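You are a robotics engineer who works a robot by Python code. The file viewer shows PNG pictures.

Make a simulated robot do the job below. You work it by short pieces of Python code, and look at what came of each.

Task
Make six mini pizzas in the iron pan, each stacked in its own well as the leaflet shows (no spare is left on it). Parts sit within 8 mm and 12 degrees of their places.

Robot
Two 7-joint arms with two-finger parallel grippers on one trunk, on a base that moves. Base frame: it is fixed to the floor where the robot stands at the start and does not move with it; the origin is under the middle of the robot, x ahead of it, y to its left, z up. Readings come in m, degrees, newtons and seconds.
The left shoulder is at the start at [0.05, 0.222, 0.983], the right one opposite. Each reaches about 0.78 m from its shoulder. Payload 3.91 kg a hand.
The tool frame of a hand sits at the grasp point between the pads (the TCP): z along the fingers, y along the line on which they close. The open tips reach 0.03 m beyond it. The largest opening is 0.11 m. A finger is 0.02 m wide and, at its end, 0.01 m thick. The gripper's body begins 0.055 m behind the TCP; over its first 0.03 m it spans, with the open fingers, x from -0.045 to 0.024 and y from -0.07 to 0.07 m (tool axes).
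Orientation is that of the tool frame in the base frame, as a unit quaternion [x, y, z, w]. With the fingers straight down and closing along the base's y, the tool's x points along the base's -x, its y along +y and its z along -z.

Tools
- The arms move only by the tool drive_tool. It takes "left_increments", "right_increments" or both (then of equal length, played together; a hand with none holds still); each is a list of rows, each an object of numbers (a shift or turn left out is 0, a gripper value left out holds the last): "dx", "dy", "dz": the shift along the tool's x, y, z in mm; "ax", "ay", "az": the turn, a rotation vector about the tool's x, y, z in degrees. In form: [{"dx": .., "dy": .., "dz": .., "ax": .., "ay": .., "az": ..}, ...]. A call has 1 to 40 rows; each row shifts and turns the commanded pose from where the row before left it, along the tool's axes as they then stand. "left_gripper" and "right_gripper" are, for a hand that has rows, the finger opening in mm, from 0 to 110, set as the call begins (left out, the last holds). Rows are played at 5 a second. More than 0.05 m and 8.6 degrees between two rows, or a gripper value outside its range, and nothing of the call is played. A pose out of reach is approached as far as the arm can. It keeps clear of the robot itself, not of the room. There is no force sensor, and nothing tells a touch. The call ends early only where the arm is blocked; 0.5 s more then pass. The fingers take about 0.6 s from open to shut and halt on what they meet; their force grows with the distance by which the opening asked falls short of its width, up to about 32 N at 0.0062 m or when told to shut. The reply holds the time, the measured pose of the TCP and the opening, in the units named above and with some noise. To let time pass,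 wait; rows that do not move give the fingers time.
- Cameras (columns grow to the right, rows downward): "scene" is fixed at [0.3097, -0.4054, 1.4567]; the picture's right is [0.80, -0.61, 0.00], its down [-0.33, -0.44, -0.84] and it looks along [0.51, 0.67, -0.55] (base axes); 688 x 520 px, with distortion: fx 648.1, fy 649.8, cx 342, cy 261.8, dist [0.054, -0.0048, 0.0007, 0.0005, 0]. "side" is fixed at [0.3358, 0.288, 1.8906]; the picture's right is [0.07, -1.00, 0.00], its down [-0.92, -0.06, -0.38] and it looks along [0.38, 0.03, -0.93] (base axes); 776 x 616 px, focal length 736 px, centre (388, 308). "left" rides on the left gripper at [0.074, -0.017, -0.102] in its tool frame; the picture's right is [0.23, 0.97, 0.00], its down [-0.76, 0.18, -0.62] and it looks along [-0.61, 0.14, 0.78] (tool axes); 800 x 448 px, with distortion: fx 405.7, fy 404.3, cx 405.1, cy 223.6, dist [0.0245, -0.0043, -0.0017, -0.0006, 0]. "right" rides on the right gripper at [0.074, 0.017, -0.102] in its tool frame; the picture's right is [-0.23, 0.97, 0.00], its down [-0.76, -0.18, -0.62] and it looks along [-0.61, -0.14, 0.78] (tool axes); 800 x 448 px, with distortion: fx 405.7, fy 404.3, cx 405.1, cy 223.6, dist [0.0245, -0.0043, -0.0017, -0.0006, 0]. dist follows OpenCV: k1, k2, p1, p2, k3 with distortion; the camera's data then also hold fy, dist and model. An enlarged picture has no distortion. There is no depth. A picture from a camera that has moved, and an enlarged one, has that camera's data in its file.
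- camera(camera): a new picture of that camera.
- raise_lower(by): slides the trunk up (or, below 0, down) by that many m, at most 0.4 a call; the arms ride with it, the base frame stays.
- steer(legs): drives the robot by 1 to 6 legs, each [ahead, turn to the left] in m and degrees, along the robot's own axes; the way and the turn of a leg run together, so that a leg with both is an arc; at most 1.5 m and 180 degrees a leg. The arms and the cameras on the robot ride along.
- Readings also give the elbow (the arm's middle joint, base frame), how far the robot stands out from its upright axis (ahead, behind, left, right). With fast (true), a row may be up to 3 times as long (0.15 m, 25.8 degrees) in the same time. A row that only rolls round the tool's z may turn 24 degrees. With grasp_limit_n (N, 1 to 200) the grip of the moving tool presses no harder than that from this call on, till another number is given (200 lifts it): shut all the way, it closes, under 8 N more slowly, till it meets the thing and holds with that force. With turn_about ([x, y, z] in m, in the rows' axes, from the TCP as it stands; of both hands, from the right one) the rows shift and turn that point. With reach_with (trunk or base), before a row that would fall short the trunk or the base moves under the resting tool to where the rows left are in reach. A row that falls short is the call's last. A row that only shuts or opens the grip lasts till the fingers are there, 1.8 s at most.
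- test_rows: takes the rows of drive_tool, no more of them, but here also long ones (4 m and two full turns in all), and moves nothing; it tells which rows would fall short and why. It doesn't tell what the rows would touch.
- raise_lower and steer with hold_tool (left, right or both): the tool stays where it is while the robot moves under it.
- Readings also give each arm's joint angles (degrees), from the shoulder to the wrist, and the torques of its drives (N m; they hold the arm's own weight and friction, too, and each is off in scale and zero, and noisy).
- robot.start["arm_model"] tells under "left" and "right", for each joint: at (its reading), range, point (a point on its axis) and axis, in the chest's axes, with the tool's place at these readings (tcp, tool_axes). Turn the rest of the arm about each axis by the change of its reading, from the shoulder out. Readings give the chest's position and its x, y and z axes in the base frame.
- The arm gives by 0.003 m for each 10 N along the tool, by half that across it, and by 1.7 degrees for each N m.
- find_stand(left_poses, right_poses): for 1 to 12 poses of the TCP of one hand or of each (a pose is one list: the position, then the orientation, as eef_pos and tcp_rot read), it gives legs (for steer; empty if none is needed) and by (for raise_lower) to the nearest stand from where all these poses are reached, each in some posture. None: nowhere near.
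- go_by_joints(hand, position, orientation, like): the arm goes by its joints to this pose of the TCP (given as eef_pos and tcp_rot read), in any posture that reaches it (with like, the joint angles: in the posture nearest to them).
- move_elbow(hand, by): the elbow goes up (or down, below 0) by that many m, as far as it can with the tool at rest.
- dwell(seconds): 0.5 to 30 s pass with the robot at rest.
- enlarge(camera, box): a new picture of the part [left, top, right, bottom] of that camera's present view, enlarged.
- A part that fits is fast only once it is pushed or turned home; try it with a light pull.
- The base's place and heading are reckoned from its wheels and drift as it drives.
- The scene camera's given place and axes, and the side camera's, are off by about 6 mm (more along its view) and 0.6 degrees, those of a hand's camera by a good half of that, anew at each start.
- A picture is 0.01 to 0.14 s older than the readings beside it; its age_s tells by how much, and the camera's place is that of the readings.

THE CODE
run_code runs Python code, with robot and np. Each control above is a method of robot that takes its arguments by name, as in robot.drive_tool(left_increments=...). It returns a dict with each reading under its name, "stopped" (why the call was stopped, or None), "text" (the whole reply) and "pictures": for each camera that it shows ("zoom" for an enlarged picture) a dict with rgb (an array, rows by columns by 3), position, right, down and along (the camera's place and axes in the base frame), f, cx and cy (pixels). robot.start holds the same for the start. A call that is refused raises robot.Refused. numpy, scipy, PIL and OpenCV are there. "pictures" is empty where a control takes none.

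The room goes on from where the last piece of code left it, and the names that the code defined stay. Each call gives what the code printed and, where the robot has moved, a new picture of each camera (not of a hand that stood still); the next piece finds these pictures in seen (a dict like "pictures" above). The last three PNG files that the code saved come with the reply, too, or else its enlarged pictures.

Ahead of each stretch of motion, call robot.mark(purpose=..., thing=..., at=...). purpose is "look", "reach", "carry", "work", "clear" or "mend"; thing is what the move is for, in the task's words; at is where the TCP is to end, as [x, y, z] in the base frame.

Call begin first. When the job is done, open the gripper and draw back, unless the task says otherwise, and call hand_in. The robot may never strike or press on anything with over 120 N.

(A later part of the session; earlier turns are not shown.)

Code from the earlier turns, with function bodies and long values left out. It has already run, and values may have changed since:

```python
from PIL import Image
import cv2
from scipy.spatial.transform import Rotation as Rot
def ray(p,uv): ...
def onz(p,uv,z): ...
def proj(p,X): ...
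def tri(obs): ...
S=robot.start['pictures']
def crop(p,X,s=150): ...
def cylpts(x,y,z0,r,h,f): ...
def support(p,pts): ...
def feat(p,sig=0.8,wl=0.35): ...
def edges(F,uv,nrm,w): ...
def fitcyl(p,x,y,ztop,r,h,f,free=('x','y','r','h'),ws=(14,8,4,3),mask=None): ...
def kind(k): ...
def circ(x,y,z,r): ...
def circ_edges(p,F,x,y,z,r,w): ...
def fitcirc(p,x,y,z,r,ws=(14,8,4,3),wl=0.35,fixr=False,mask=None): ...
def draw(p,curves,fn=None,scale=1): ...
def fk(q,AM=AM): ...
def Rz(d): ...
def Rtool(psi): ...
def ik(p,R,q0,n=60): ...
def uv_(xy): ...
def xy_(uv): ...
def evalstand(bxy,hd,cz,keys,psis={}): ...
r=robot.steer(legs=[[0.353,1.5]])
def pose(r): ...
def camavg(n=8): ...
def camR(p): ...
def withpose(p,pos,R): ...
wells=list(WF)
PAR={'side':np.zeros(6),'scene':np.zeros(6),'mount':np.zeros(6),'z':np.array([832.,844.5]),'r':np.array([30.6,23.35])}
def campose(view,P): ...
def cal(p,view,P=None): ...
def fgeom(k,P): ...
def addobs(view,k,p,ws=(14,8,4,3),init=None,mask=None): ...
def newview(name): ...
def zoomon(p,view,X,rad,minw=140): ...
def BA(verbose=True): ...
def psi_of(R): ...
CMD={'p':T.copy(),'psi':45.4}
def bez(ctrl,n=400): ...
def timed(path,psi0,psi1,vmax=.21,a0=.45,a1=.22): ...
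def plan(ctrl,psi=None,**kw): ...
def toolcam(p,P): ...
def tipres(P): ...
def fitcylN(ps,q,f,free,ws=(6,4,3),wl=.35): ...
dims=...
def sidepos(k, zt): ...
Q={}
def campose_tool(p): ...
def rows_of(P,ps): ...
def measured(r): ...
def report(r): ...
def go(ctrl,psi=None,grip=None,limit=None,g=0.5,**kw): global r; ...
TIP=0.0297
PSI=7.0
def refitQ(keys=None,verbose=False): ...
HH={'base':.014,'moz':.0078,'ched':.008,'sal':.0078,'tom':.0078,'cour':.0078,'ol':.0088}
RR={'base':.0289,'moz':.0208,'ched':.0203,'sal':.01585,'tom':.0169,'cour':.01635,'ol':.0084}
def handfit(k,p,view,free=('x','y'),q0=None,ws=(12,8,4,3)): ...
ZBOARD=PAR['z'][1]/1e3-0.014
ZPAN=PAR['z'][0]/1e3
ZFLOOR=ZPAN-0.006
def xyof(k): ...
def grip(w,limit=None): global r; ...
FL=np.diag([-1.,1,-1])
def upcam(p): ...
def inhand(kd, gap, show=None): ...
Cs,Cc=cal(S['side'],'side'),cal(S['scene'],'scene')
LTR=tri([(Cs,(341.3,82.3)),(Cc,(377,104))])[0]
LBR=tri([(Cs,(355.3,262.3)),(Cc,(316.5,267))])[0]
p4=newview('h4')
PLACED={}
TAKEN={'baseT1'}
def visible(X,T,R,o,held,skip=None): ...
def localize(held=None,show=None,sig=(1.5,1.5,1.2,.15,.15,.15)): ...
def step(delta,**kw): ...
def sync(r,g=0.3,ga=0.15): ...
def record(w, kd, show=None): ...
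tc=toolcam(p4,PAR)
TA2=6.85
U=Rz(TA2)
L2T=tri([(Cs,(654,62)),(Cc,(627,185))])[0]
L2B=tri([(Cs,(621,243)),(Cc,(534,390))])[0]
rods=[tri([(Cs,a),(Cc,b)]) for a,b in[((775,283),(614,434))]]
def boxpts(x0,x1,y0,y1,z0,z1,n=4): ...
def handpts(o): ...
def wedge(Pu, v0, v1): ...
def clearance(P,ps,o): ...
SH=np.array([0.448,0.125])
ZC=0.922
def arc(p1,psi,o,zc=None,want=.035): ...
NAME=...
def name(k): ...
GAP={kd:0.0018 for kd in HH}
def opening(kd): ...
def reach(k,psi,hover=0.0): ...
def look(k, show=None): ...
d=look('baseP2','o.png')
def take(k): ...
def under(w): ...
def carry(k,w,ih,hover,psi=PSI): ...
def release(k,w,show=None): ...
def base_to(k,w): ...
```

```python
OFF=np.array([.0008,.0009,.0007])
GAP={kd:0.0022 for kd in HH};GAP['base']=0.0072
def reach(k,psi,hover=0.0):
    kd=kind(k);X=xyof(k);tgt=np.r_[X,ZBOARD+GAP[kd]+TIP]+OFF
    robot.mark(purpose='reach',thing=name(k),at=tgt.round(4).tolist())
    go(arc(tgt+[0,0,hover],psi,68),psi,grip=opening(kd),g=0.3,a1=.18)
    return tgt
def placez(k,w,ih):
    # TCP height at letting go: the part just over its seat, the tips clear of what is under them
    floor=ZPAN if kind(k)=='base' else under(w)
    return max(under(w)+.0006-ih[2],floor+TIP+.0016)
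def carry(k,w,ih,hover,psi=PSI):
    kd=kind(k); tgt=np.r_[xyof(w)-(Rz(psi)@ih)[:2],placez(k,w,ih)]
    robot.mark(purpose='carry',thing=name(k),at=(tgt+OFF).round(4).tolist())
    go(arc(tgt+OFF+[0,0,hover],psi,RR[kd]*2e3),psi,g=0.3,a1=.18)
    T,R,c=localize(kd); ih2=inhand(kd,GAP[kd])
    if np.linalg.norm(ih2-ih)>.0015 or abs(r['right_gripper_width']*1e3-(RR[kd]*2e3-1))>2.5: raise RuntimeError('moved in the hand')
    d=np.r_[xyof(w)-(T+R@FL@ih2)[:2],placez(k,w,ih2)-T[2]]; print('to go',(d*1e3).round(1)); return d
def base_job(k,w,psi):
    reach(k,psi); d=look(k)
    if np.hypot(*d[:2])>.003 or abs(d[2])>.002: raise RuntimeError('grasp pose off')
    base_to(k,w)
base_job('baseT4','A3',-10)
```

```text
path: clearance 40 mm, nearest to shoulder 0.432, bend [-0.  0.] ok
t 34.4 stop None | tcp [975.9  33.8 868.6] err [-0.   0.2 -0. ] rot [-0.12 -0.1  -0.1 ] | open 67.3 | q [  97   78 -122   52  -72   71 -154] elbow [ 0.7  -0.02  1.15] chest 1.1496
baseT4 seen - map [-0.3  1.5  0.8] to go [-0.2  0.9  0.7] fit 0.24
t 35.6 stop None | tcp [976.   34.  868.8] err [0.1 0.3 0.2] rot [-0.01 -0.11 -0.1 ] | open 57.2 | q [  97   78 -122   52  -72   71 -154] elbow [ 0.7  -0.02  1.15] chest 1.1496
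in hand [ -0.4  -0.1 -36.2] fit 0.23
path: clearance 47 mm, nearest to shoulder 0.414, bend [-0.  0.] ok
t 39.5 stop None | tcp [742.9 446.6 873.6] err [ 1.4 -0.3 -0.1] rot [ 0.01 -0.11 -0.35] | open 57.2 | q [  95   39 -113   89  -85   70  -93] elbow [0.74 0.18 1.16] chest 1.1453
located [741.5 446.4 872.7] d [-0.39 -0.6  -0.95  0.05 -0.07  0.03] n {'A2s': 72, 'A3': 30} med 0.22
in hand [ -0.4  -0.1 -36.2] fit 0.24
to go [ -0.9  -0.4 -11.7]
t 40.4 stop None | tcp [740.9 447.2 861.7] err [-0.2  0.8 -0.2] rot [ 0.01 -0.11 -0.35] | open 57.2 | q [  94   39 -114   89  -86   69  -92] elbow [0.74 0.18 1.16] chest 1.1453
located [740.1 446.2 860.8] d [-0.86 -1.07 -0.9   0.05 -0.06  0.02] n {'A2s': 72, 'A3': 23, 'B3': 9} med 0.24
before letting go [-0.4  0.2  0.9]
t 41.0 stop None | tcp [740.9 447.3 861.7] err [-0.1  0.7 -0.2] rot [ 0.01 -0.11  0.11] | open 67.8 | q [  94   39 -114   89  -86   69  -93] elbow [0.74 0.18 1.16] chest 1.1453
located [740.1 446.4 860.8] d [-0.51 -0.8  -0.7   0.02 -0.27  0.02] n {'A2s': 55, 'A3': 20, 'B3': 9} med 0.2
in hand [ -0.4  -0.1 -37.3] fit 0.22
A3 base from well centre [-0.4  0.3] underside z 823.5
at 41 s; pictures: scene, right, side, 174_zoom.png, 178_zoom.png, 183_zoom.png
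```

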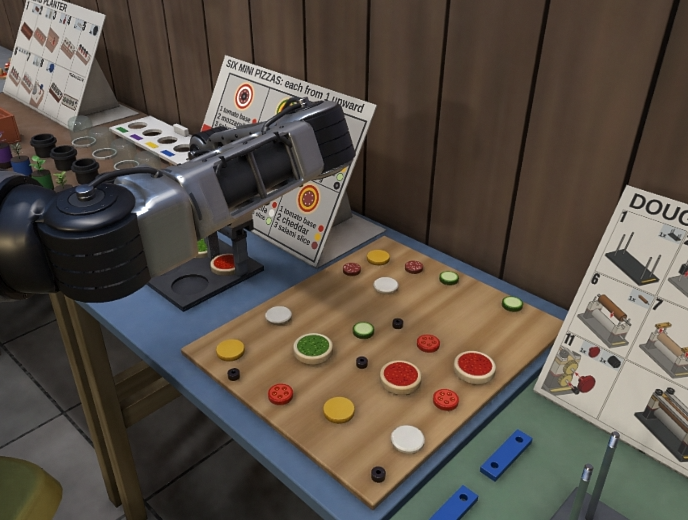

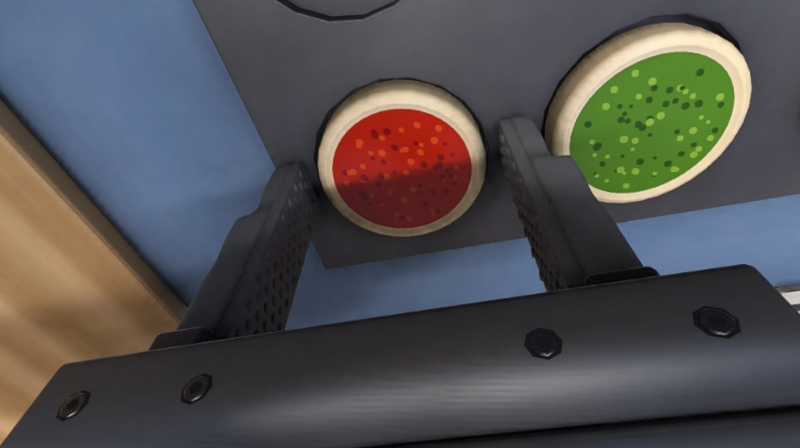

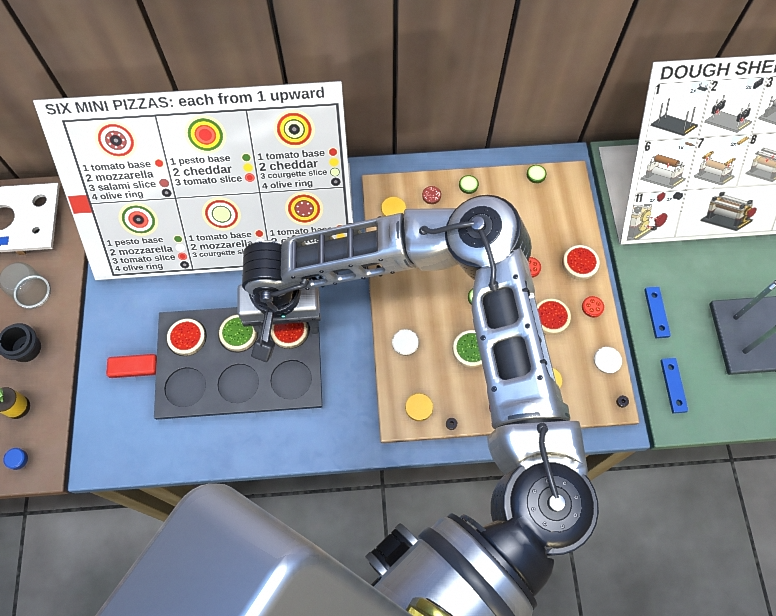

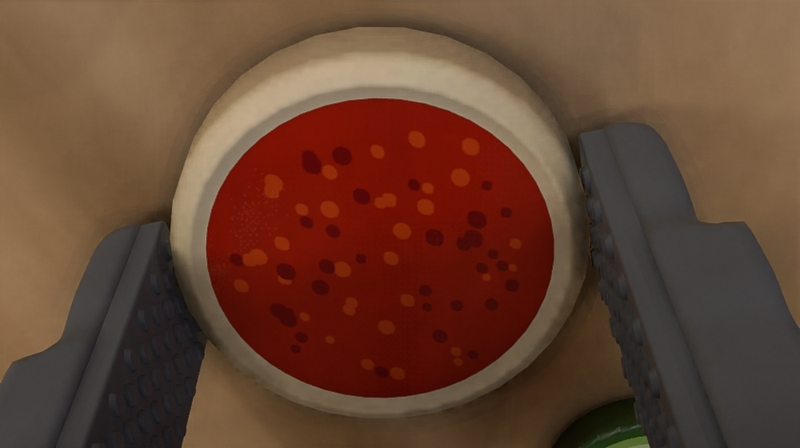

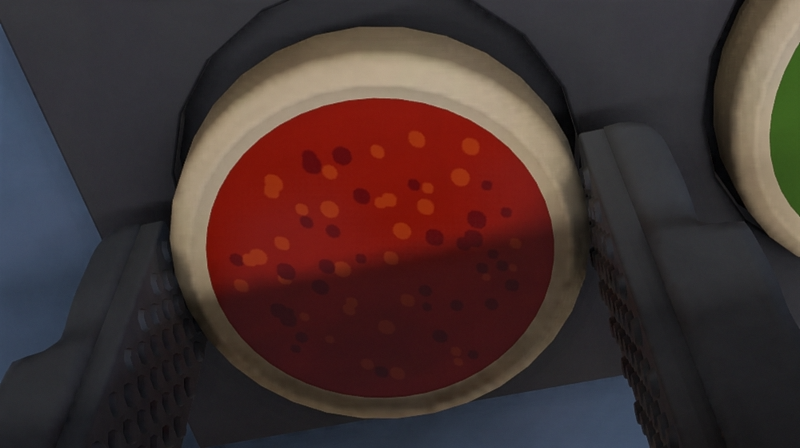

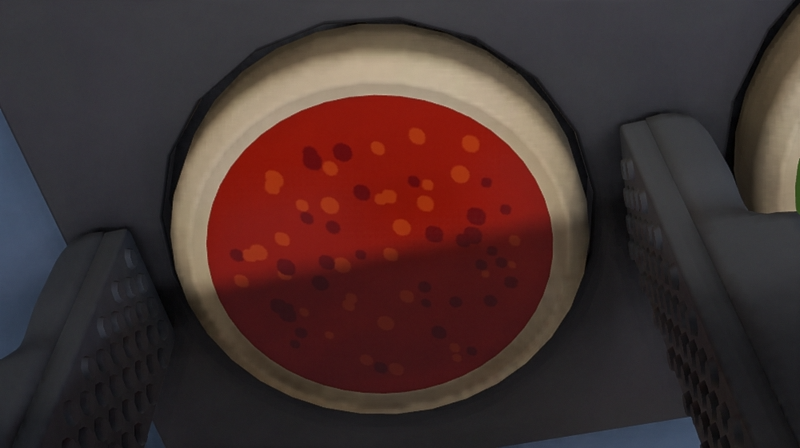

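```python
def fingerroom(k,psi):
    o=opening(kind(k))/2e3; best=(9,None)
    for j in Q:
        if j==k or j in TAKEN: continue
        d=Rz(-psi)[:2,:2]@(xyof(j)-xyof(k)); dx=max(abs(d[0])-.0105,0); dy=max(abs(d[1])-(o+.0115),o-abs(d[1]),0)
        best=min(best,(np.hypot(dx,dy)-Q[j]['r'],j))
    return round(best[0]*1e3,1),best[1]
for k,psi in (('baseP1',7),('baseT2',-8),('baseT3',-8)): print(k,fingerroom(k,psi))
base_job('baseP1','B1',7)
```

```text
baseP1 (np.float64(22.7), 'ol3')
baseT2 (np.float64(9.2), 'tom2')
baseT3 (np.float64(17.6), 'tom3')
path: clearance 92 mm, nearest to shoulder 0.275, bend [-0.  0.] ok
t 43.9 stop None | tcp [719.5 163.7 868.3] err [-0.4 -1.  -0.3] rot [-0.11 -0.01  0.11] | open 67.8 | q [ 101   99 -120  129 -104   77 -110] elbow [ 0.64 -0.1   1.13] chest 1.1452
baseP1 seen - map [1.  1.2 0.8] to go [1.  0.9 0.8] fit 0.21
t 45.1 stop None | tcp [719.1 164.8 866.4] err [-0.7  0.4 -2.1] rot [0.   0.   0.11] | open 57.2 | q [ 101   99 -120  129 -104   77 -110] elbow [ 0.64 -0.1   1.13] chest 1.1452
in hand [  0.5  -0.1 -36.1] fit 0.23
path: clearance 168 mm, nearest to shoulder 0.274, bend [-0.  0.] ok
t 48.6 stop None | tcp [641.5 595.9 873.2] err [-0.4 -0.2 -0.5] rot [-0.11 -0.01  0.11] | open 57.2 | q [  90    8 -108   64  -82   74  -87] elbow [0.67 0.32 1.14] chest 1.1468
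located [641.4 596.  871.7] d [-0.69 -0.03 -1.16 -0.01  0.01  0.08] n {'A1s': 17, 'A3s': 23, 'B1': 28, 'B2': 49, 'B3': 44} med 0.25
in hand [  0.6  -0.1 -36.2] fit 0.24
to go [ -0.4  -0.7 -10.7]
t 49.6 stop None | tcp [641.  595.7 863.1] err [-0.3  0.3  0.3] rot [-0.11 -0.01  0.11] | open 57.2 | q [  89    8 -109   64  -82   73  -87] elbow [0.67 0.32 1.14] chest 1.1468
located [639.8 595.2 863. ] d [-1.06  0.12 -0.14  0.3  -0.04  0.08] n {'B2': 47, 'B3': 40} med 0.28
before letting go [-1.2  0.1  3.2]
Traceback (most recent call last):
  File "code30", line 10, in <module>
    base_job('baseP1','B1',7)
    ~~~~~~~~^^^^^^^^^^^^^^^^^
  File "code29", line 23, in base_job
    base_to(k,w)
    ~~~~~~~^^^^^
  File "code28", line 22, in base_to
    if e[2]>.003 or np.hypot(*e[:2])>.002: raise RuntimeError('not seated')
                                           ^^^^^^^^^^^^^^^^^^^^^^^^^^^^^^^^
RuntimeError: not seated
at 50 s; pictures: scene, right, side, 188_zoom.png, 190_zoom.png, 194_zoom.png
```

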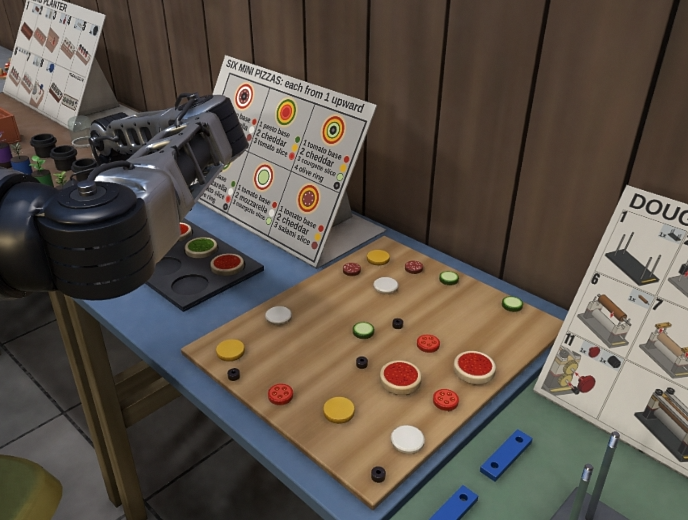

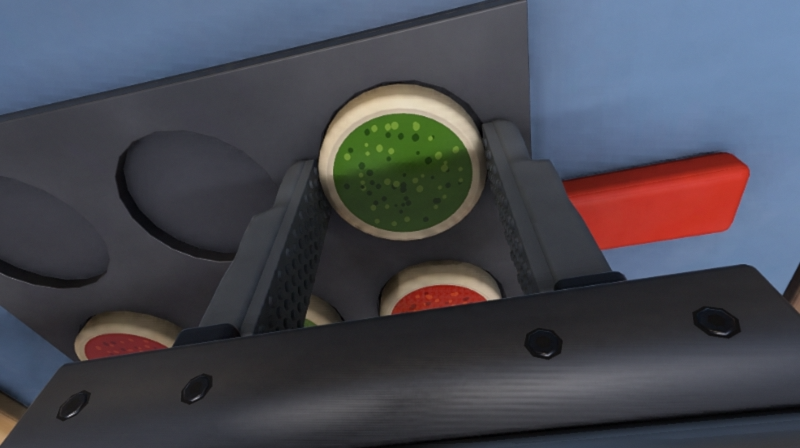

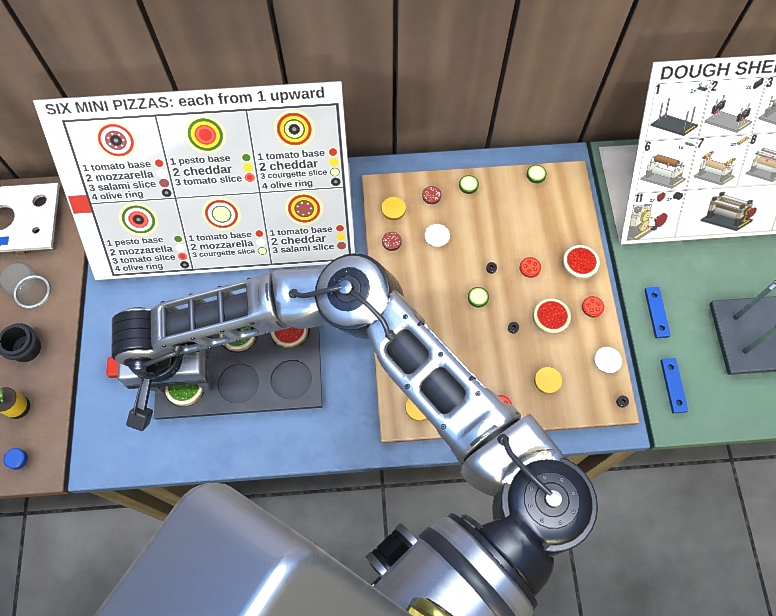

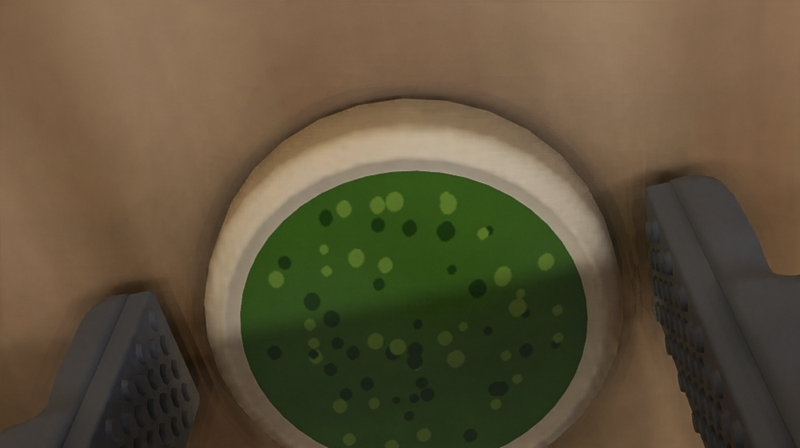

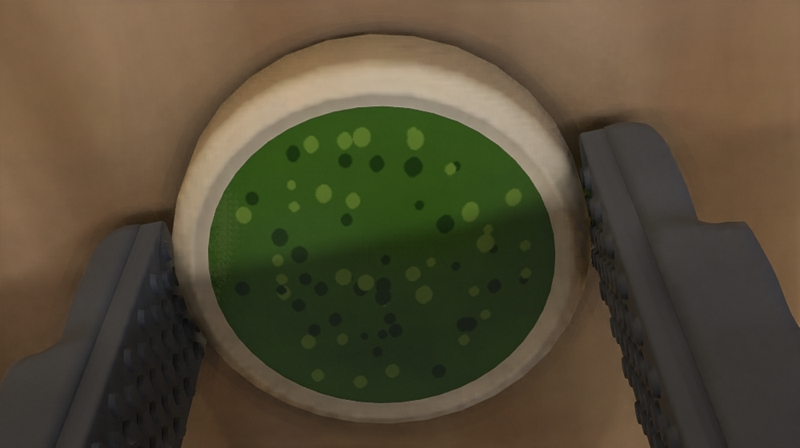

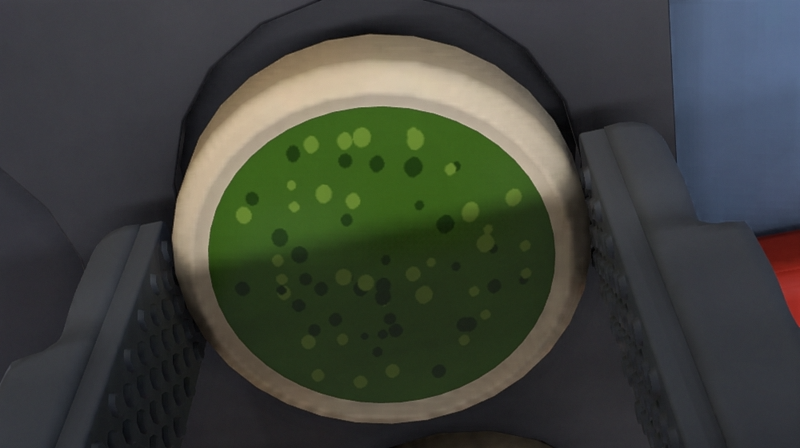

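```python
release('baseP1','B1')
def base_to(k,w):
    ih=take(k); d=carry(k,w,ih,0.012)
    if np.hypot(*d[:2])>.004: raise RuntimeError('far off')
    step(d-[0,0,.0003],a1=.12)
    T,R,c=localize('base'); e=(T+R@FL@ih)-np.r_[xyof(w),ZFLOOR]; print('before letting go',(e*1e3).round(1))
    if e[2]>.0036 or np.hypot(*e[:2])>.002: raise RuntimeError('not seated')
    release(k,w)
```

```text
t 50.2 stop None | tcp [641.1 595.7 863. ] err [-0.2  0.2  0.1] rot [-0.11 -0.01  0.11] | open 68.3 | q [  89    8 -109   64  -82   73  -87] elbow [0.67 0.32 1.14] chest 1.1468
located [639.9 595.2 862.9] d [-1.1   0.09 -0.13  0.31 -0.02  0.09] n {'B2': 44, 'B3': 40} med 0.25
in hand [  0.5  -0.1 -37.8] fit 0.22
B1 base from well centre [-1.1  0.1] underside z 825.1
at 50 s; pictures: scene, right, side, 200_zoom.png
```

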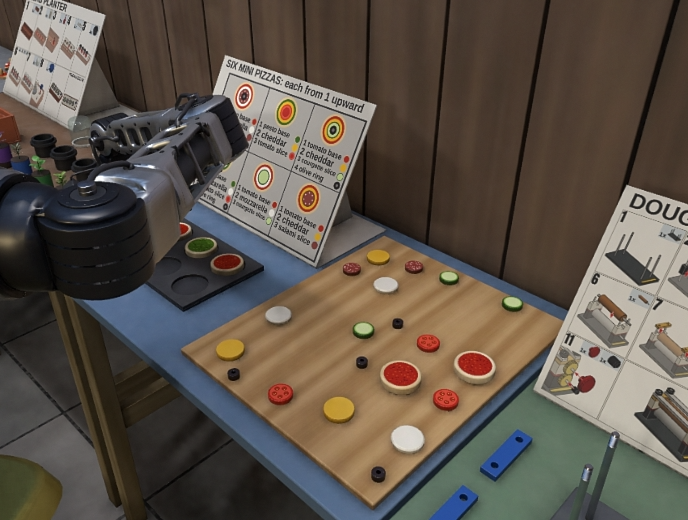

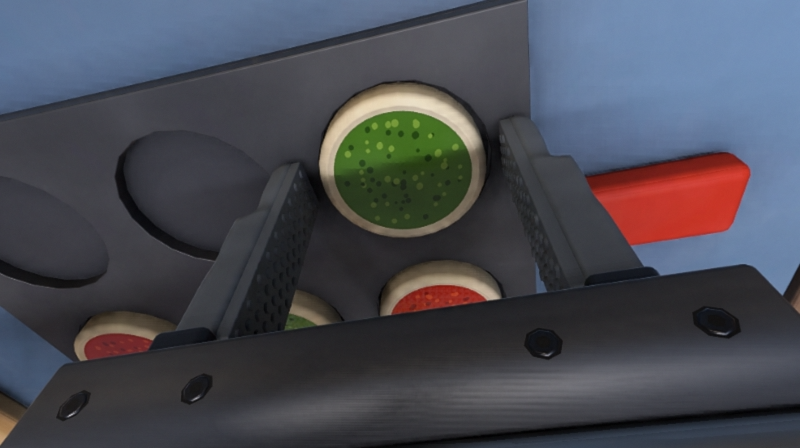

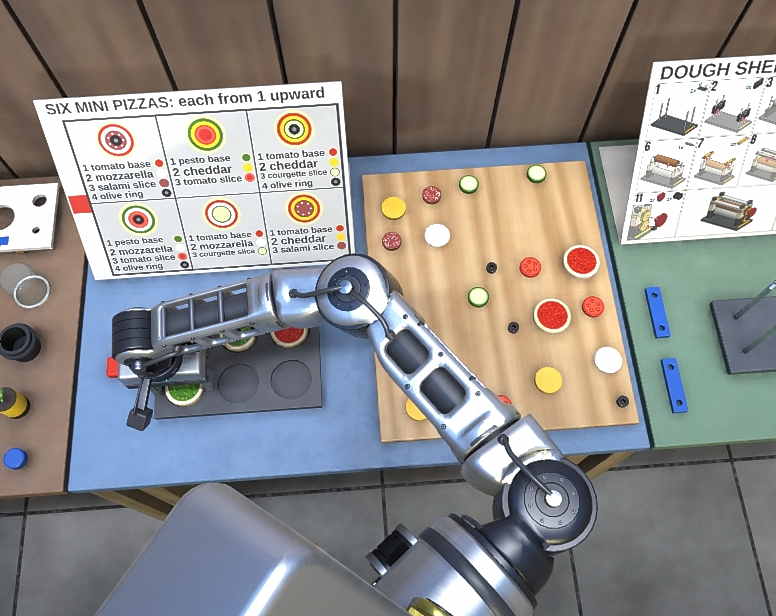

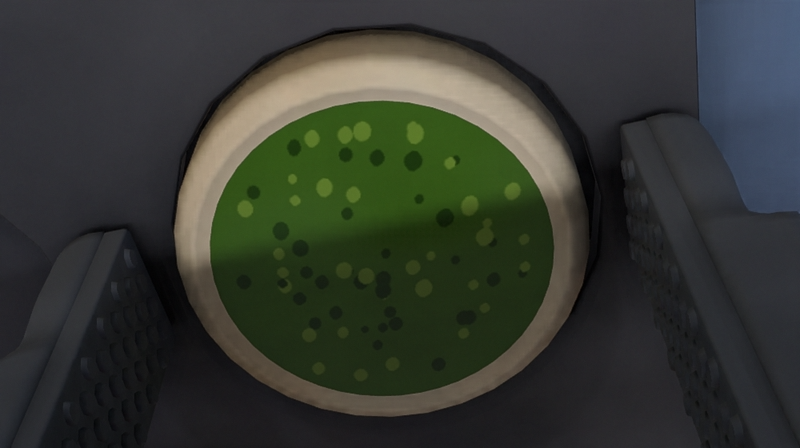

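```python
def fixedzoom(c,X):
    w,h=(130,103) if c=='side' else (115,87); u,v=proj(cal(S[c],c),X)[0]
    return cal(robot.enlarge(camera=c,box=[int(u-w/2),int(v-h/2),int(u-w/2)+w,int(v-h/2)+h])['pictures']['zoom'],c)
def survey(ws=None,show='sv.png',update=True):
    tiles=[[],[]]
    for w in ws or wells:
        if not PLACED.get(w): continue
        q=PLACED[w][-1];kd=q['kind'];X=[q['x'],q['y'],q['ztop']]; ps=[fixedzoom(c,X) for c in('side','scene')]
        if kd=='base':
            cs=[fitcirc(p,*X,PAR['r'][1]/1e3,ws=(8,5,3)) for p in ps]
            C,e=tri([(p,proj(p,c[0])[0]) for p,c in zip(ps,cs)]); e=max(c[2] for c in cs); cur=[circ(*C,PAR['r'][1]/1e3)]
            ims=[draw(p,cur) for p in ps]
        else:
            f,e=fitcylN(ps,q,dims[kd][2],('x','y','ztop'),ws=(7,5,3)); C=np.array([f['x'],f['y'],f['ztop']]); ims=[]
            for p in ps:
                im=p['rgb'].copy()
                for u,v in support(p,cylpts(f['x'],f['y'],f['ztop']-f['h'],f['r'],f['h'],dims[kd][2]))[0][::2]: cv2.circle(im,(int(round(u)),int(round(v))),1,(0,255,255),-1)
                ims.append(im)
        print(' survey',w,kd,'off centre',((C[:2]-xyof(w))*1e3).round(1),'top',round(C[2]*1e3,1),'expected',round(q['ztop']*1e3,1),'fit',round(e,2))
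        if update and e<.8 and np.linalg.norm(C-X)<.003: q['x'],q['y']=C[:2]
        for t,p,im in zip(tiles,ps,ims):
            pp=dict(p);pp['rgb']=im;t.append(crop(pp,np.array(X)-[0,0,.008],135))
    if show and tiles[0]: Image.fromarray(np.vstack([np.hstack(t) for t in tiles])).save(show)
reach('baseT2',-8); d=look('baseT2'); survey()
if np.hypot(*d[:2])>.003 or abs(d[2])>.002: raise RuntimeError('grasp pose off')
base_to('baseT2','B2')
```

```text
path: clearance 146 mm, nearest to shoulder 0.301, bend [-0.  0.] ok
t 54.5 stop None | tcp [778.6  40.5 867.7] err [-0.4  0.1 -0.9] rot [ 0.11 -0.01 -0.02] | open 68.3 | q [ 107  117 -117  114 -102   82 -127] elbow [ 0.56 -0.15  1.1 ] chest 1.1452
baseT2 seen - map [0.4 1.9 0.8] to go [-0.3  1.3  0.7] fit 0.04
 survey A1 base off centre [0.3 0.6] top 835.7 expected 837.7 fit 1.41
 survey A2 base off centre [ 0.2 -0. ] top 838.0 expected 837.7 fit 0.67
 survey A3 base off centre [-0.8  0.3] top 838.4 expected 837.7 fit 0.9
 survey B1 base off centre [-1.6 -0.5] top 838.1 expected 837.7 fit 1.38
t 55.6 stop None | tcp [778.1  40.7 867.6] err [-0.8  0.2 -0.8] rot [ 0.11 -0.01 -0.02] | open 56.3 | q [ 107  117 -117  114 -102   82 -127] elbow [ 0.56 -0.15  1.1 ] chest 1.1452
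in hand [  0.1  -0.1 -36.2] fit 0.23
path: clearance 148 mm, nearest to shoulder 0.298, bend [-0.  0.] ok
t 59.5 stop None | tcp [652.2 516.9 872.5] err [ 0.3  0.1 -1.2] rot [ 0.01 -0.11 -0.23] | open 56.1 | q [  95   23 -113   88  -84   70  -79] elbow [0.72 0.25 1.16] chest 1.1456
located [651.4 516.5 872.9] d [-1.42 -0.58  0.28  0.01  0.28  0.09] n {'A1s': 9, 'A2s': 16, 'B1s': 72, 'B2': 30, 'B3': 49} med 0.25
in hand [  0.1  -0.1 -36.2] fit 0.24
to go [ -0.3  -0.7 -12. ]
t 60.3 stop None | tcp [652.3 515.3 860.7] err [ 0.6 -0.8 -0.4] rot [ 0.01 -0.11 -0.23] | open 56.1 | q [  94   23 -113   87  -86   68  -79] elbow [0.71 0.25 1.16] chest 1.1455
located [650.3 516.1 861.2] d [-2.25  0.3  -0.06  0.01  0.02  0.12] n {'B1s': 72, 'B2': 27, 'B3': 49} med 0.24
before letting go [-0.7  0.2  1.3]
t 60.9 stop None | tcp [652.8 514.9 860.7] err [ 1.  -1.  -0.3] rot [ 0.01 -0.11 -0.23] | open 68.2 | q [  94   23 -113   87  -86   68  -79] elbow [0.71 0.25 1.16] chest 1.1455
located [650.9 515.6 861.2] d [-2.25  0.23 -0.08  0.05  0.02  0.12] n {'B1s': 62, 'B2': 32, 'B3': 44} med 0.24
in hand [ -0.1   0.1 -36.9] fit 0.24
B2 base from well centre [-0.3 -0.1] underside z 824.3
at 61 s; pictures: scene, right, side, sv.png
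```

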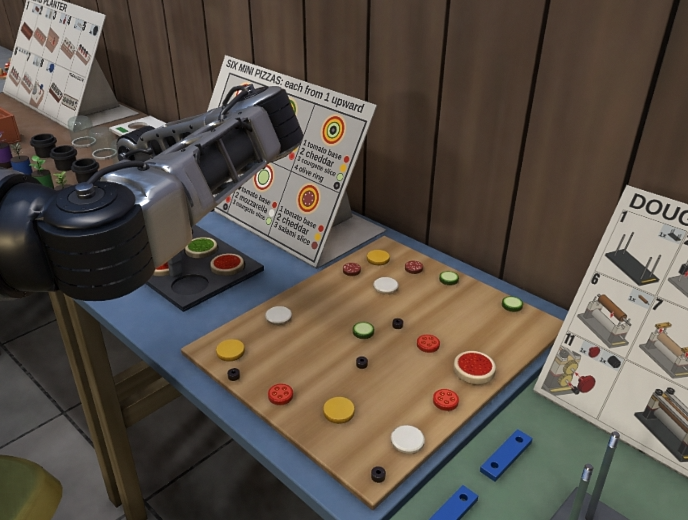

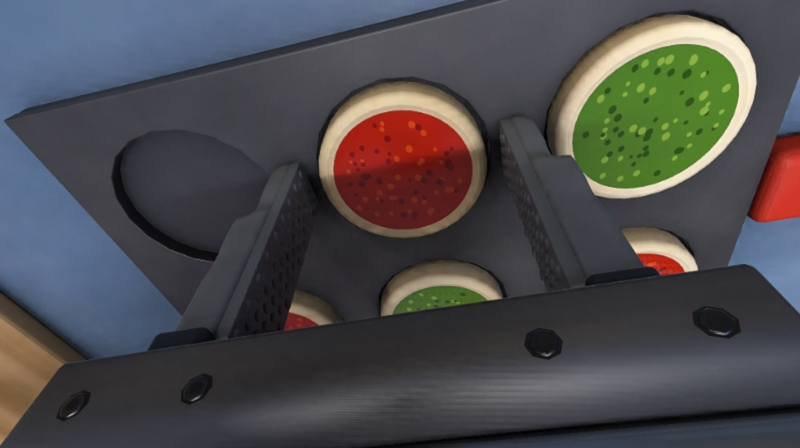

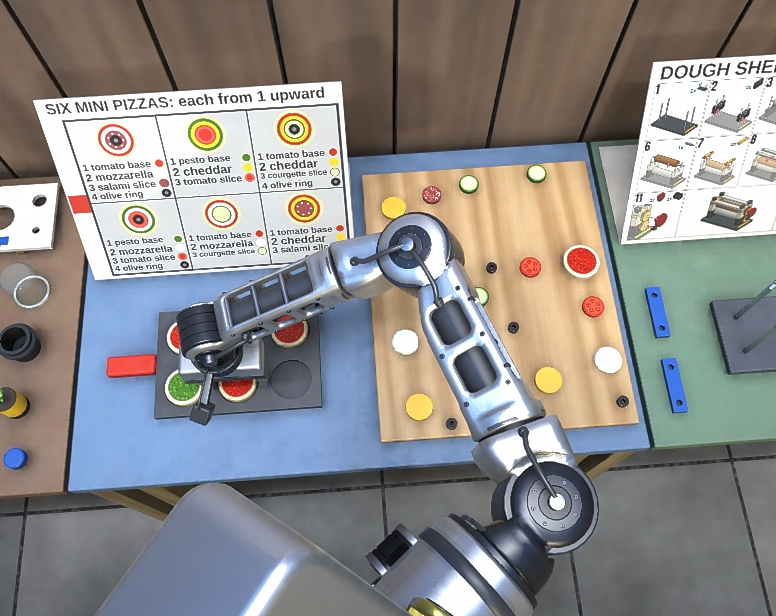

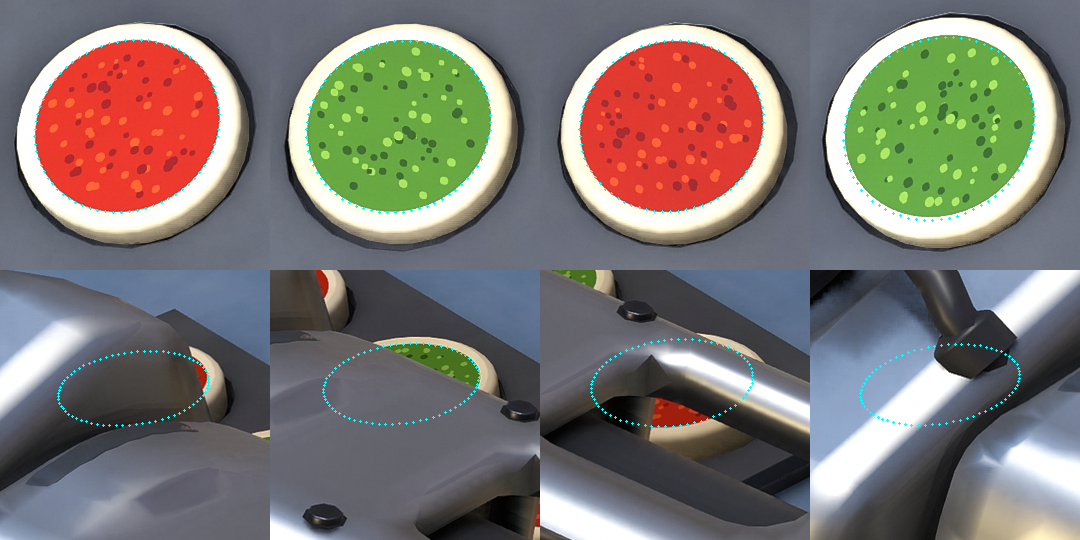

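```python
def survey(ws=None,show='sv.png',update=True):
    tiles=[]
    for w in ws or wells:
        if not PLACED.get(w): continue
        q=PLACED[w][-1];kd=q['kind'];X=[q['x'],q['y'],q['ztop']]; p=fixedzoom('side',X)
        if kd=='base':
            C,rr,e=fitcirc(p,*X,PAR['r'][1]/1e3,ws=(8,5,3)); im=draw(p,[circ(*C,rr)])
        else:
            f,e=fitcylN([p],q,dims[kd][2],('x','y'),ws=(7,5,3)); C=np.array([f['x'],f['y'],f['ztop']]); im=p['rgb'].copy()
            for u,v in support(p,cylpts(f['x'],f['y'],f['ztop']-f['h'],f['r'],f['h'],dims[kd][2]))[0][::2]: cv2.circle(im,(int(round(u)),int(round(v))),1,(0,255,255),-1)
        print(' survey',w,kd,'off centre',((C[:2]-xyof(w))*1e3).round(1),'fit',round(e,2))
        if update and e<.8 and np.linalg.norm(C-X)<.003: q['x'],q['y']=C[:2]
        pp=dict(p);pp['rgb']=im;tiles.append(crop(pp,np.array(X)-[0,0,.008],150))
    while len(tiles)<6: tiles.append(tiles[0]*0)
    if show: Image.fromarray(np.vstack([np.hstack(tiles[:3]),np.hstack(tiles[3:])])).save(show)
reach('baseT3',-10); d=look('baseT3'); survey()
if np.hypot(*d[:2])>.003 or abs(d[2])>.002: raise RuntimeError('grasp pose off')
base_to('baseT3','B3')
```

```text
path: clearance 48 mm, nearest to shoulder 0.340, bend [-0.  0.] ok
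t 65.1 stop None | tcp [874.4  -9.7 867.3] err [-0.5  0.2 -1.3] rot [ 0.11 -0.01  0.02] | open 68.2 | q [ 108  106 -119   86  -94   78 -143] elbow [ 0.62 -0.12  1.12] chest 1.1464
baseT3 seen - map [0.1 1.6 0.8] to go [-0.4  0.4  1.6] fit 0.16
 survey A1 base off centre [-0.4 -0. ] fit 0.04
 survey A2 base off centre [ 0.6 -0. ] fit 0.05
 survey A3 base off centre [-0.6  0.4] fit 0.01
 survey B1 base off centre [-0.7 -0.4] fit 0.23
 survey B2 base off centre [-0.  -0.2] fit 0.04
t 66.3 stop None | tcp [874.3  -9.8 867.5] err [-0.5  0.1 -0.7] rot [ 0.11 -0.01  0.02] | open 56.4 | q [ 108  106 -119   86  -94   78 -143] elbow [ 0.61 -0.12  1.12] chest 1.1464
in hand [ -0.4  -0.  -35.3] fit 0.25
path: clearance 50 mm, nearest to shoulder 0.327, bend [-0.  0.] ok
t 70.2 stop None | tcp [663.5 439.6 875.2] err [1.6 2.3 1.5] rot [ 0.24 -0.1   0.11] | open 56.4 | q [  97   38 -115  105  -90   69  -76] elbow [0.74 0.18 1.17] chest 1.1467
located [662.2 437.9 874.6] d [-1.17 -1.08 -0.84  0.    0.11  0.05] n {'A1s': 8, 'A2s': 9, 'A3s': 20, 'B2s': 72, 'B3': 30} med 0.25
in hand [ -0.4  -0.  -35.3] fit 0.24
to go [ -1.   -1.6 -13.6]
t 71.1 stop None | tcp [661.9 435.1 861.9] err [ 0.5 -1.3  1.7] rot [ 0.24 -0.1   0.11] | open 56.4 | q [  96   38 -116  105  -91   67  -76] elbow [0.74 0.18 1.16] chest 1.1467
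located [660.9 434.6 860.4] d [-0.85 -0.47 -1.4  -0.02 -0.03 -0.03] n {'B2s': 72, 'B3': 23} med 0.19
before letting go [-0.2 -1.7  1.4]
t 71.7 stop None | tcp [662.5 435.9 859.9] err [ 1.  -0.3 -0.7] rot [ 0.12 -0.11  0.11] | open 68.1 | q [  96   38 -116  105  -91   67  -76] elbow [0.74 0.18 1.16] chest 1.1467
located [660.8 435.2 860.4] d [-1.53 -0.86  0.02  0.01 -0.   -0.02] n {'B2s': 59, 'B3': 32} med 0.22
in hand [ -0.4  -0.7 -36.4] fit 0.24
B3 base from well centre [-0.1 -1.7] underside z 824.0
at 72 s; pictures: scene, right, side, sv.png
```

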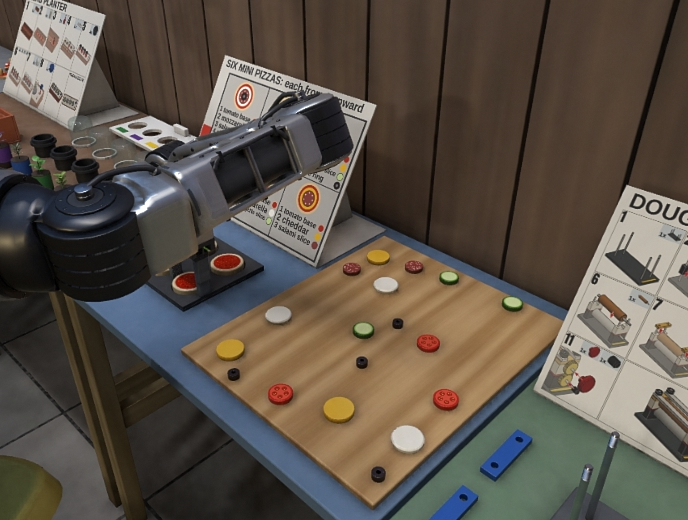

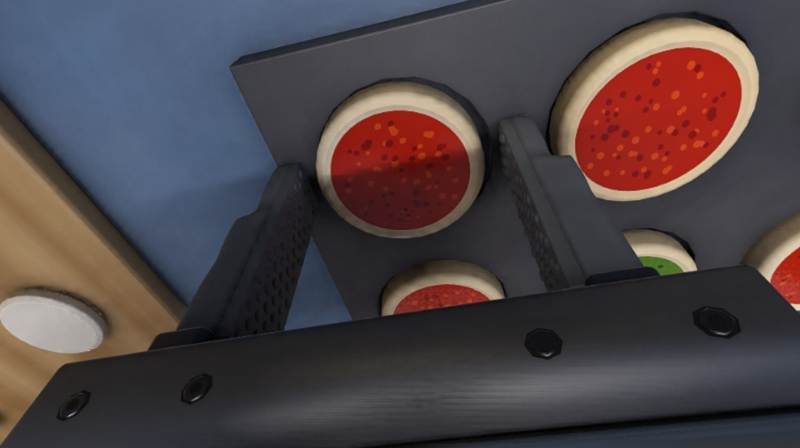

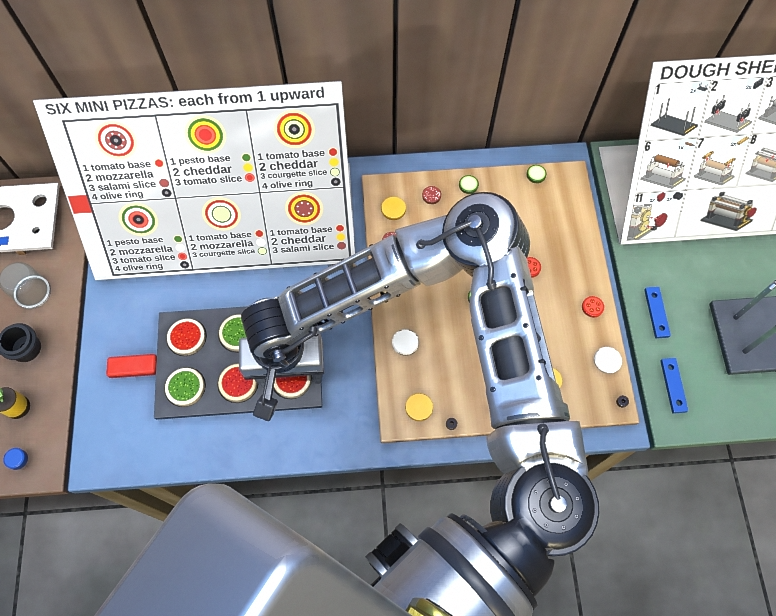

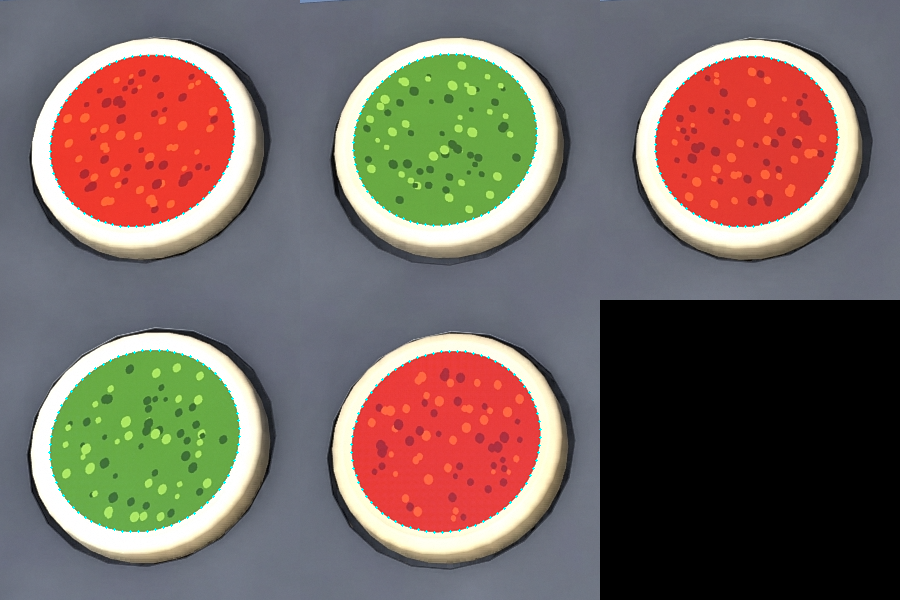

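```python
for kd in GAP:
    if kd!='base': GAP[kd]=0.0027
OPEN=[68]
def fingerroom(k,psi,o):
    o=o/2e3; best=(9,None)
    for j in Q:
        if j==k or j in TAKEN: continue
        d=Rz(-psi)[:2,:2]@(xyof(j)-xyof(k)); dx=max(abs(d[0])-.0105,0); dy=max(abs(d[1])-(o+.0115),o-abs(d[1]),0)
        best=min(best,(np.hypot(dx,dy)-Q[j]['r'],j))
    return round(float(best[0])*1e3,1),best[1]
def reach(k,psi,hover=0.0):
    kd=kind(k);X=xyof(k);tgt=np.r_[X,ZBOARD+GAP[kd]+TIP]+OFF
    o=max(OPEN[0],opening(kd))   # never narrow while the fingers are still round the part just set down
    fr=fingerroom(k,psi,o); print('finger room',fr); assert fr[0]>5
    robot.mark(purpose='reach',thing=name(k),at=tgt.round(4).tolist())
    go(arc(tgt+[0,0,hover],psi,o),psi,grip=o,g=0.3,a1=.18); OPEN[0]=o
def here():
    p=robot.camera(camera='right')['pictures']['right']; Tc,Rc=campose_tool(p);Tr,Rr=pose(r)
    return (Tc+Tr)/2-OFF,Rot.from_matrix([Rc,Rr]).mean().as_matrix()
def partfit(kd,zunder,show=None,free=('x','y')):
    # the part between the fingers, in the upright frame at the TCP
    z=robot.enlarge(camera='right',box=[280,98,524,235])['pictures']['zoom']; q=upcam(z)
    f,e=fitcylN([q],dict(x=0,y=0,ztop=zunder+HH[kd],r=RR[kd],h=HH[kd]),dims[kd][2],('x','y'),ws=(26,14,7,4))
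    if len(free)>2: f,e=fitcylN([q],f,dims[kd][2],free,ws=(5,3))
    if show:
        im=z['rgb'].copy()
        for u,v in support(q,cylpts(f['x'],f['y'],f['ztop']-f['h'],f['r'],f['h'],dims[kd][2]))[0]: cv2.circle(im,(int(round(u)),int(round(v))),1,(0,255,255),-1)
        SHOW.append(im[:,110:690])
    return np.array([f['x'],f['y'],f['ztop']-f['h']]),e
SHOW=[]
def flush():
    if SHOW:
        while len(SHOW)%2: SHOW.append(SHOW[0]*0)
        Image.fromarray(np.vstack([np.hstack(SHOW[i:i+2]) for i in range(0,len(SHOW),2)])).save('seq.png'); SHOW.clear()
reach('moz1',7)
T,R=here(); q,e=partfit('moz',ZBOARD-T[2],True); print('tips over board %.1f'%((T[2]-TIP-ZBOARD)*1e3),(q*1e3).round(1),e)
q,e=partfit('moz',ZBOARD-T[2],True,('x','y','ztop')); print((q*1e3).round(1),e)
flush(); survey(['B3'],None)
zs=fixedzoom('scene',np.r_[xyof('moz1'),.84]); Image.fromarray(zs['rgb']).save('f.png')
```

```text
finger room (75.7, 'ched1')
path: clearance 126 mm, nearest to shoulder 0.313, bend [-0.  0.] ok
t 74.4 stop None | tcp [726.7 266.2 864.9] err [-0.6  0.2  0.8] rot [ 0.12 -0.11  0.11] | open 68.1 | q [ 102   74 -123  120  -98   70  -95] elbow [0.72 0.   1.16] chest 1.1478
tips over board 4.1 [  0.   -1.  -33.8] 1.2440641261848953
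[ -0.8  -0.4 -32.2] 0.4573583151398708
 survey B3 base off centre [-0.1 -1.6] fit 0.24
at 74 s; pictures: scene, right, side, seq.png, f.png
```

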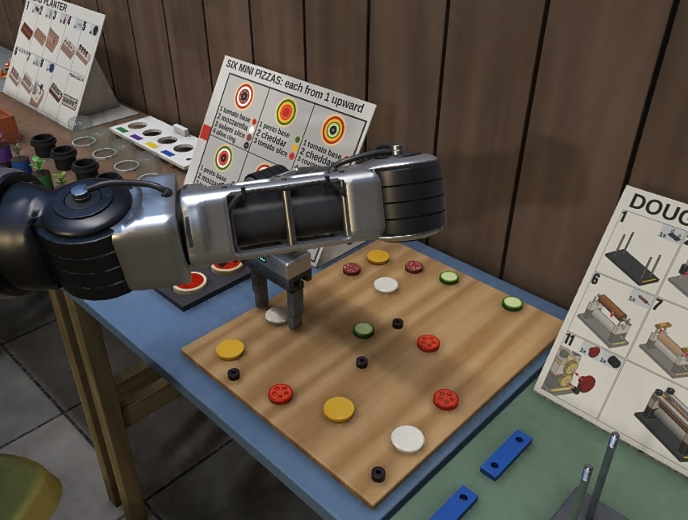

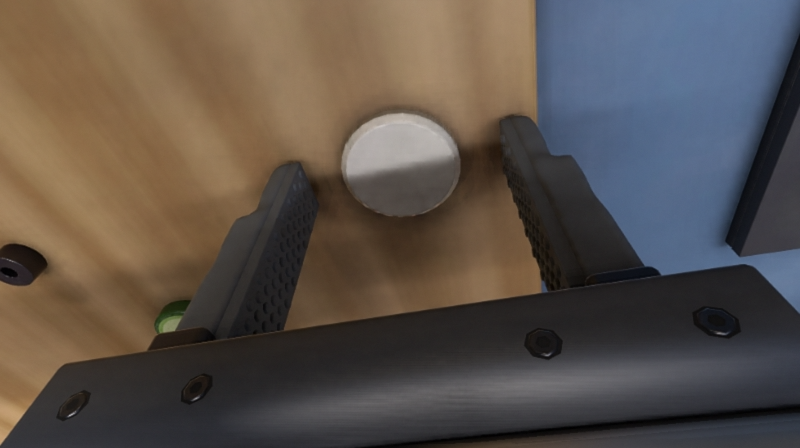

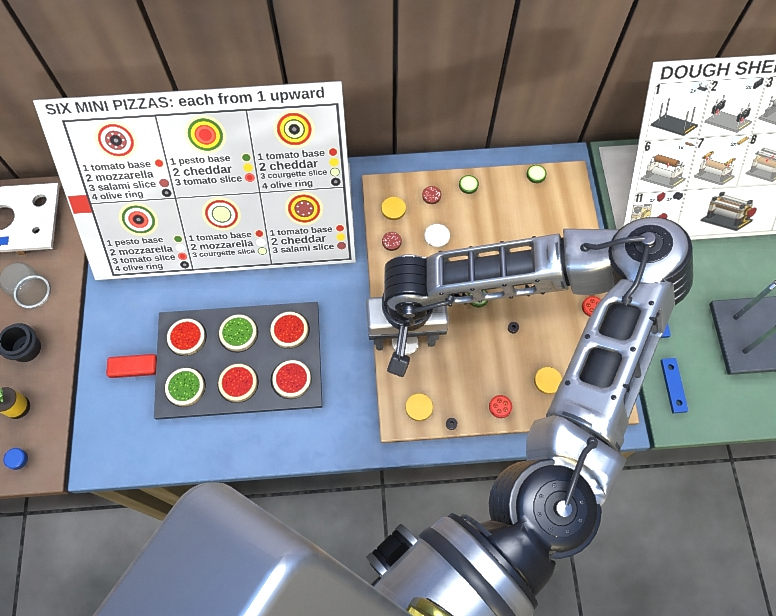

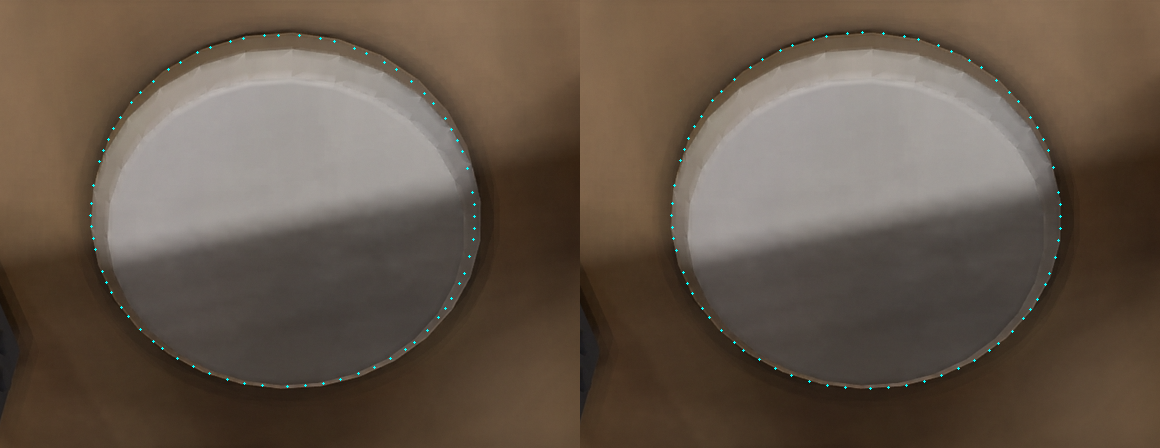

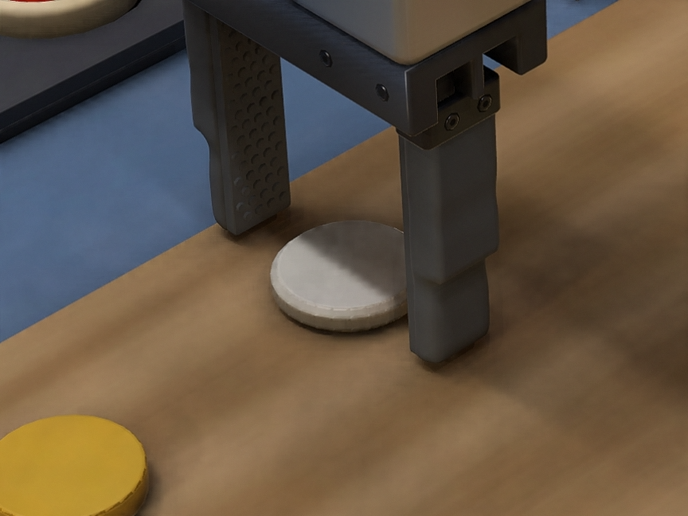

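```python
def tipz(zs,uv,sx,sy,T,R,o):
    X=T+R@np.array([sx*.0098,sy*(o/2+.8)/1e3,TIP]); zz=np.linspace(-.006,.006,121)
    d=np.linalg.norm(proj(zs,X+zz[:,None]*[0,0,1])-uv,axis=1); return round((X[2]+zz[d.argmin()]-ZBOARD)*1e3,1),d.min().round(1)
print(tipz(zs,(236,237),1,1,T,R,68),tipz(zs,(291,207),-1,1,T,R,68))
def close(delta):
    global r
    delta=np.array(delta,float)
    if np.linalg.norm(delta)<.0007: return grip(0,10)
    d=Rtool(CMD['psi']).T@delta*1e3
    r=robot.drive_tool(right_increments=[dict(dx=round(d[0],2),dy=round(d[1],2),dz=round(d[2],2)),{},{},{}],right_gripper=0,grasp_limit_n=10)
    CMD['p']=CMD['p']+delta; report(r); return r['right_gripper_width']*1e3
w=close([0,0,-.0013]); TAKEN.add('moz1')
T,R=here(); q,e=partfit('moz',ZBOARD-T[2],True,('x','y','ztop')); print('tips over board %.1f'%((T[2]-TIP-ZBOARD)*1e3),(q*1e3).round(1),e); flush()
zs=fixedzoom('scene',np.r_[xyof('moz1'),.84]); Image.fromarray(zs['rgb']).save('f.png')
```

```text
(np.float64(3.1), np.float64(0.7)) (np.float64(2.7), np.float64(1.2))
t 75.7 stop None | tcp [727.7 266.3 863.6] err [0.5 0.2 0.5] rot [ 0.13 -0.22  0.11] | open 50.4 | q [ 102   74 -123  120  -99   69  -95] elbow [0.72 0.   1.16] chest 1.1478
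tips over board 1.7 [ -0.9   0.1 -30.1] 0.45053047890831444
at 76 s; pictures: scene, right, side, seq.png, f.png
```

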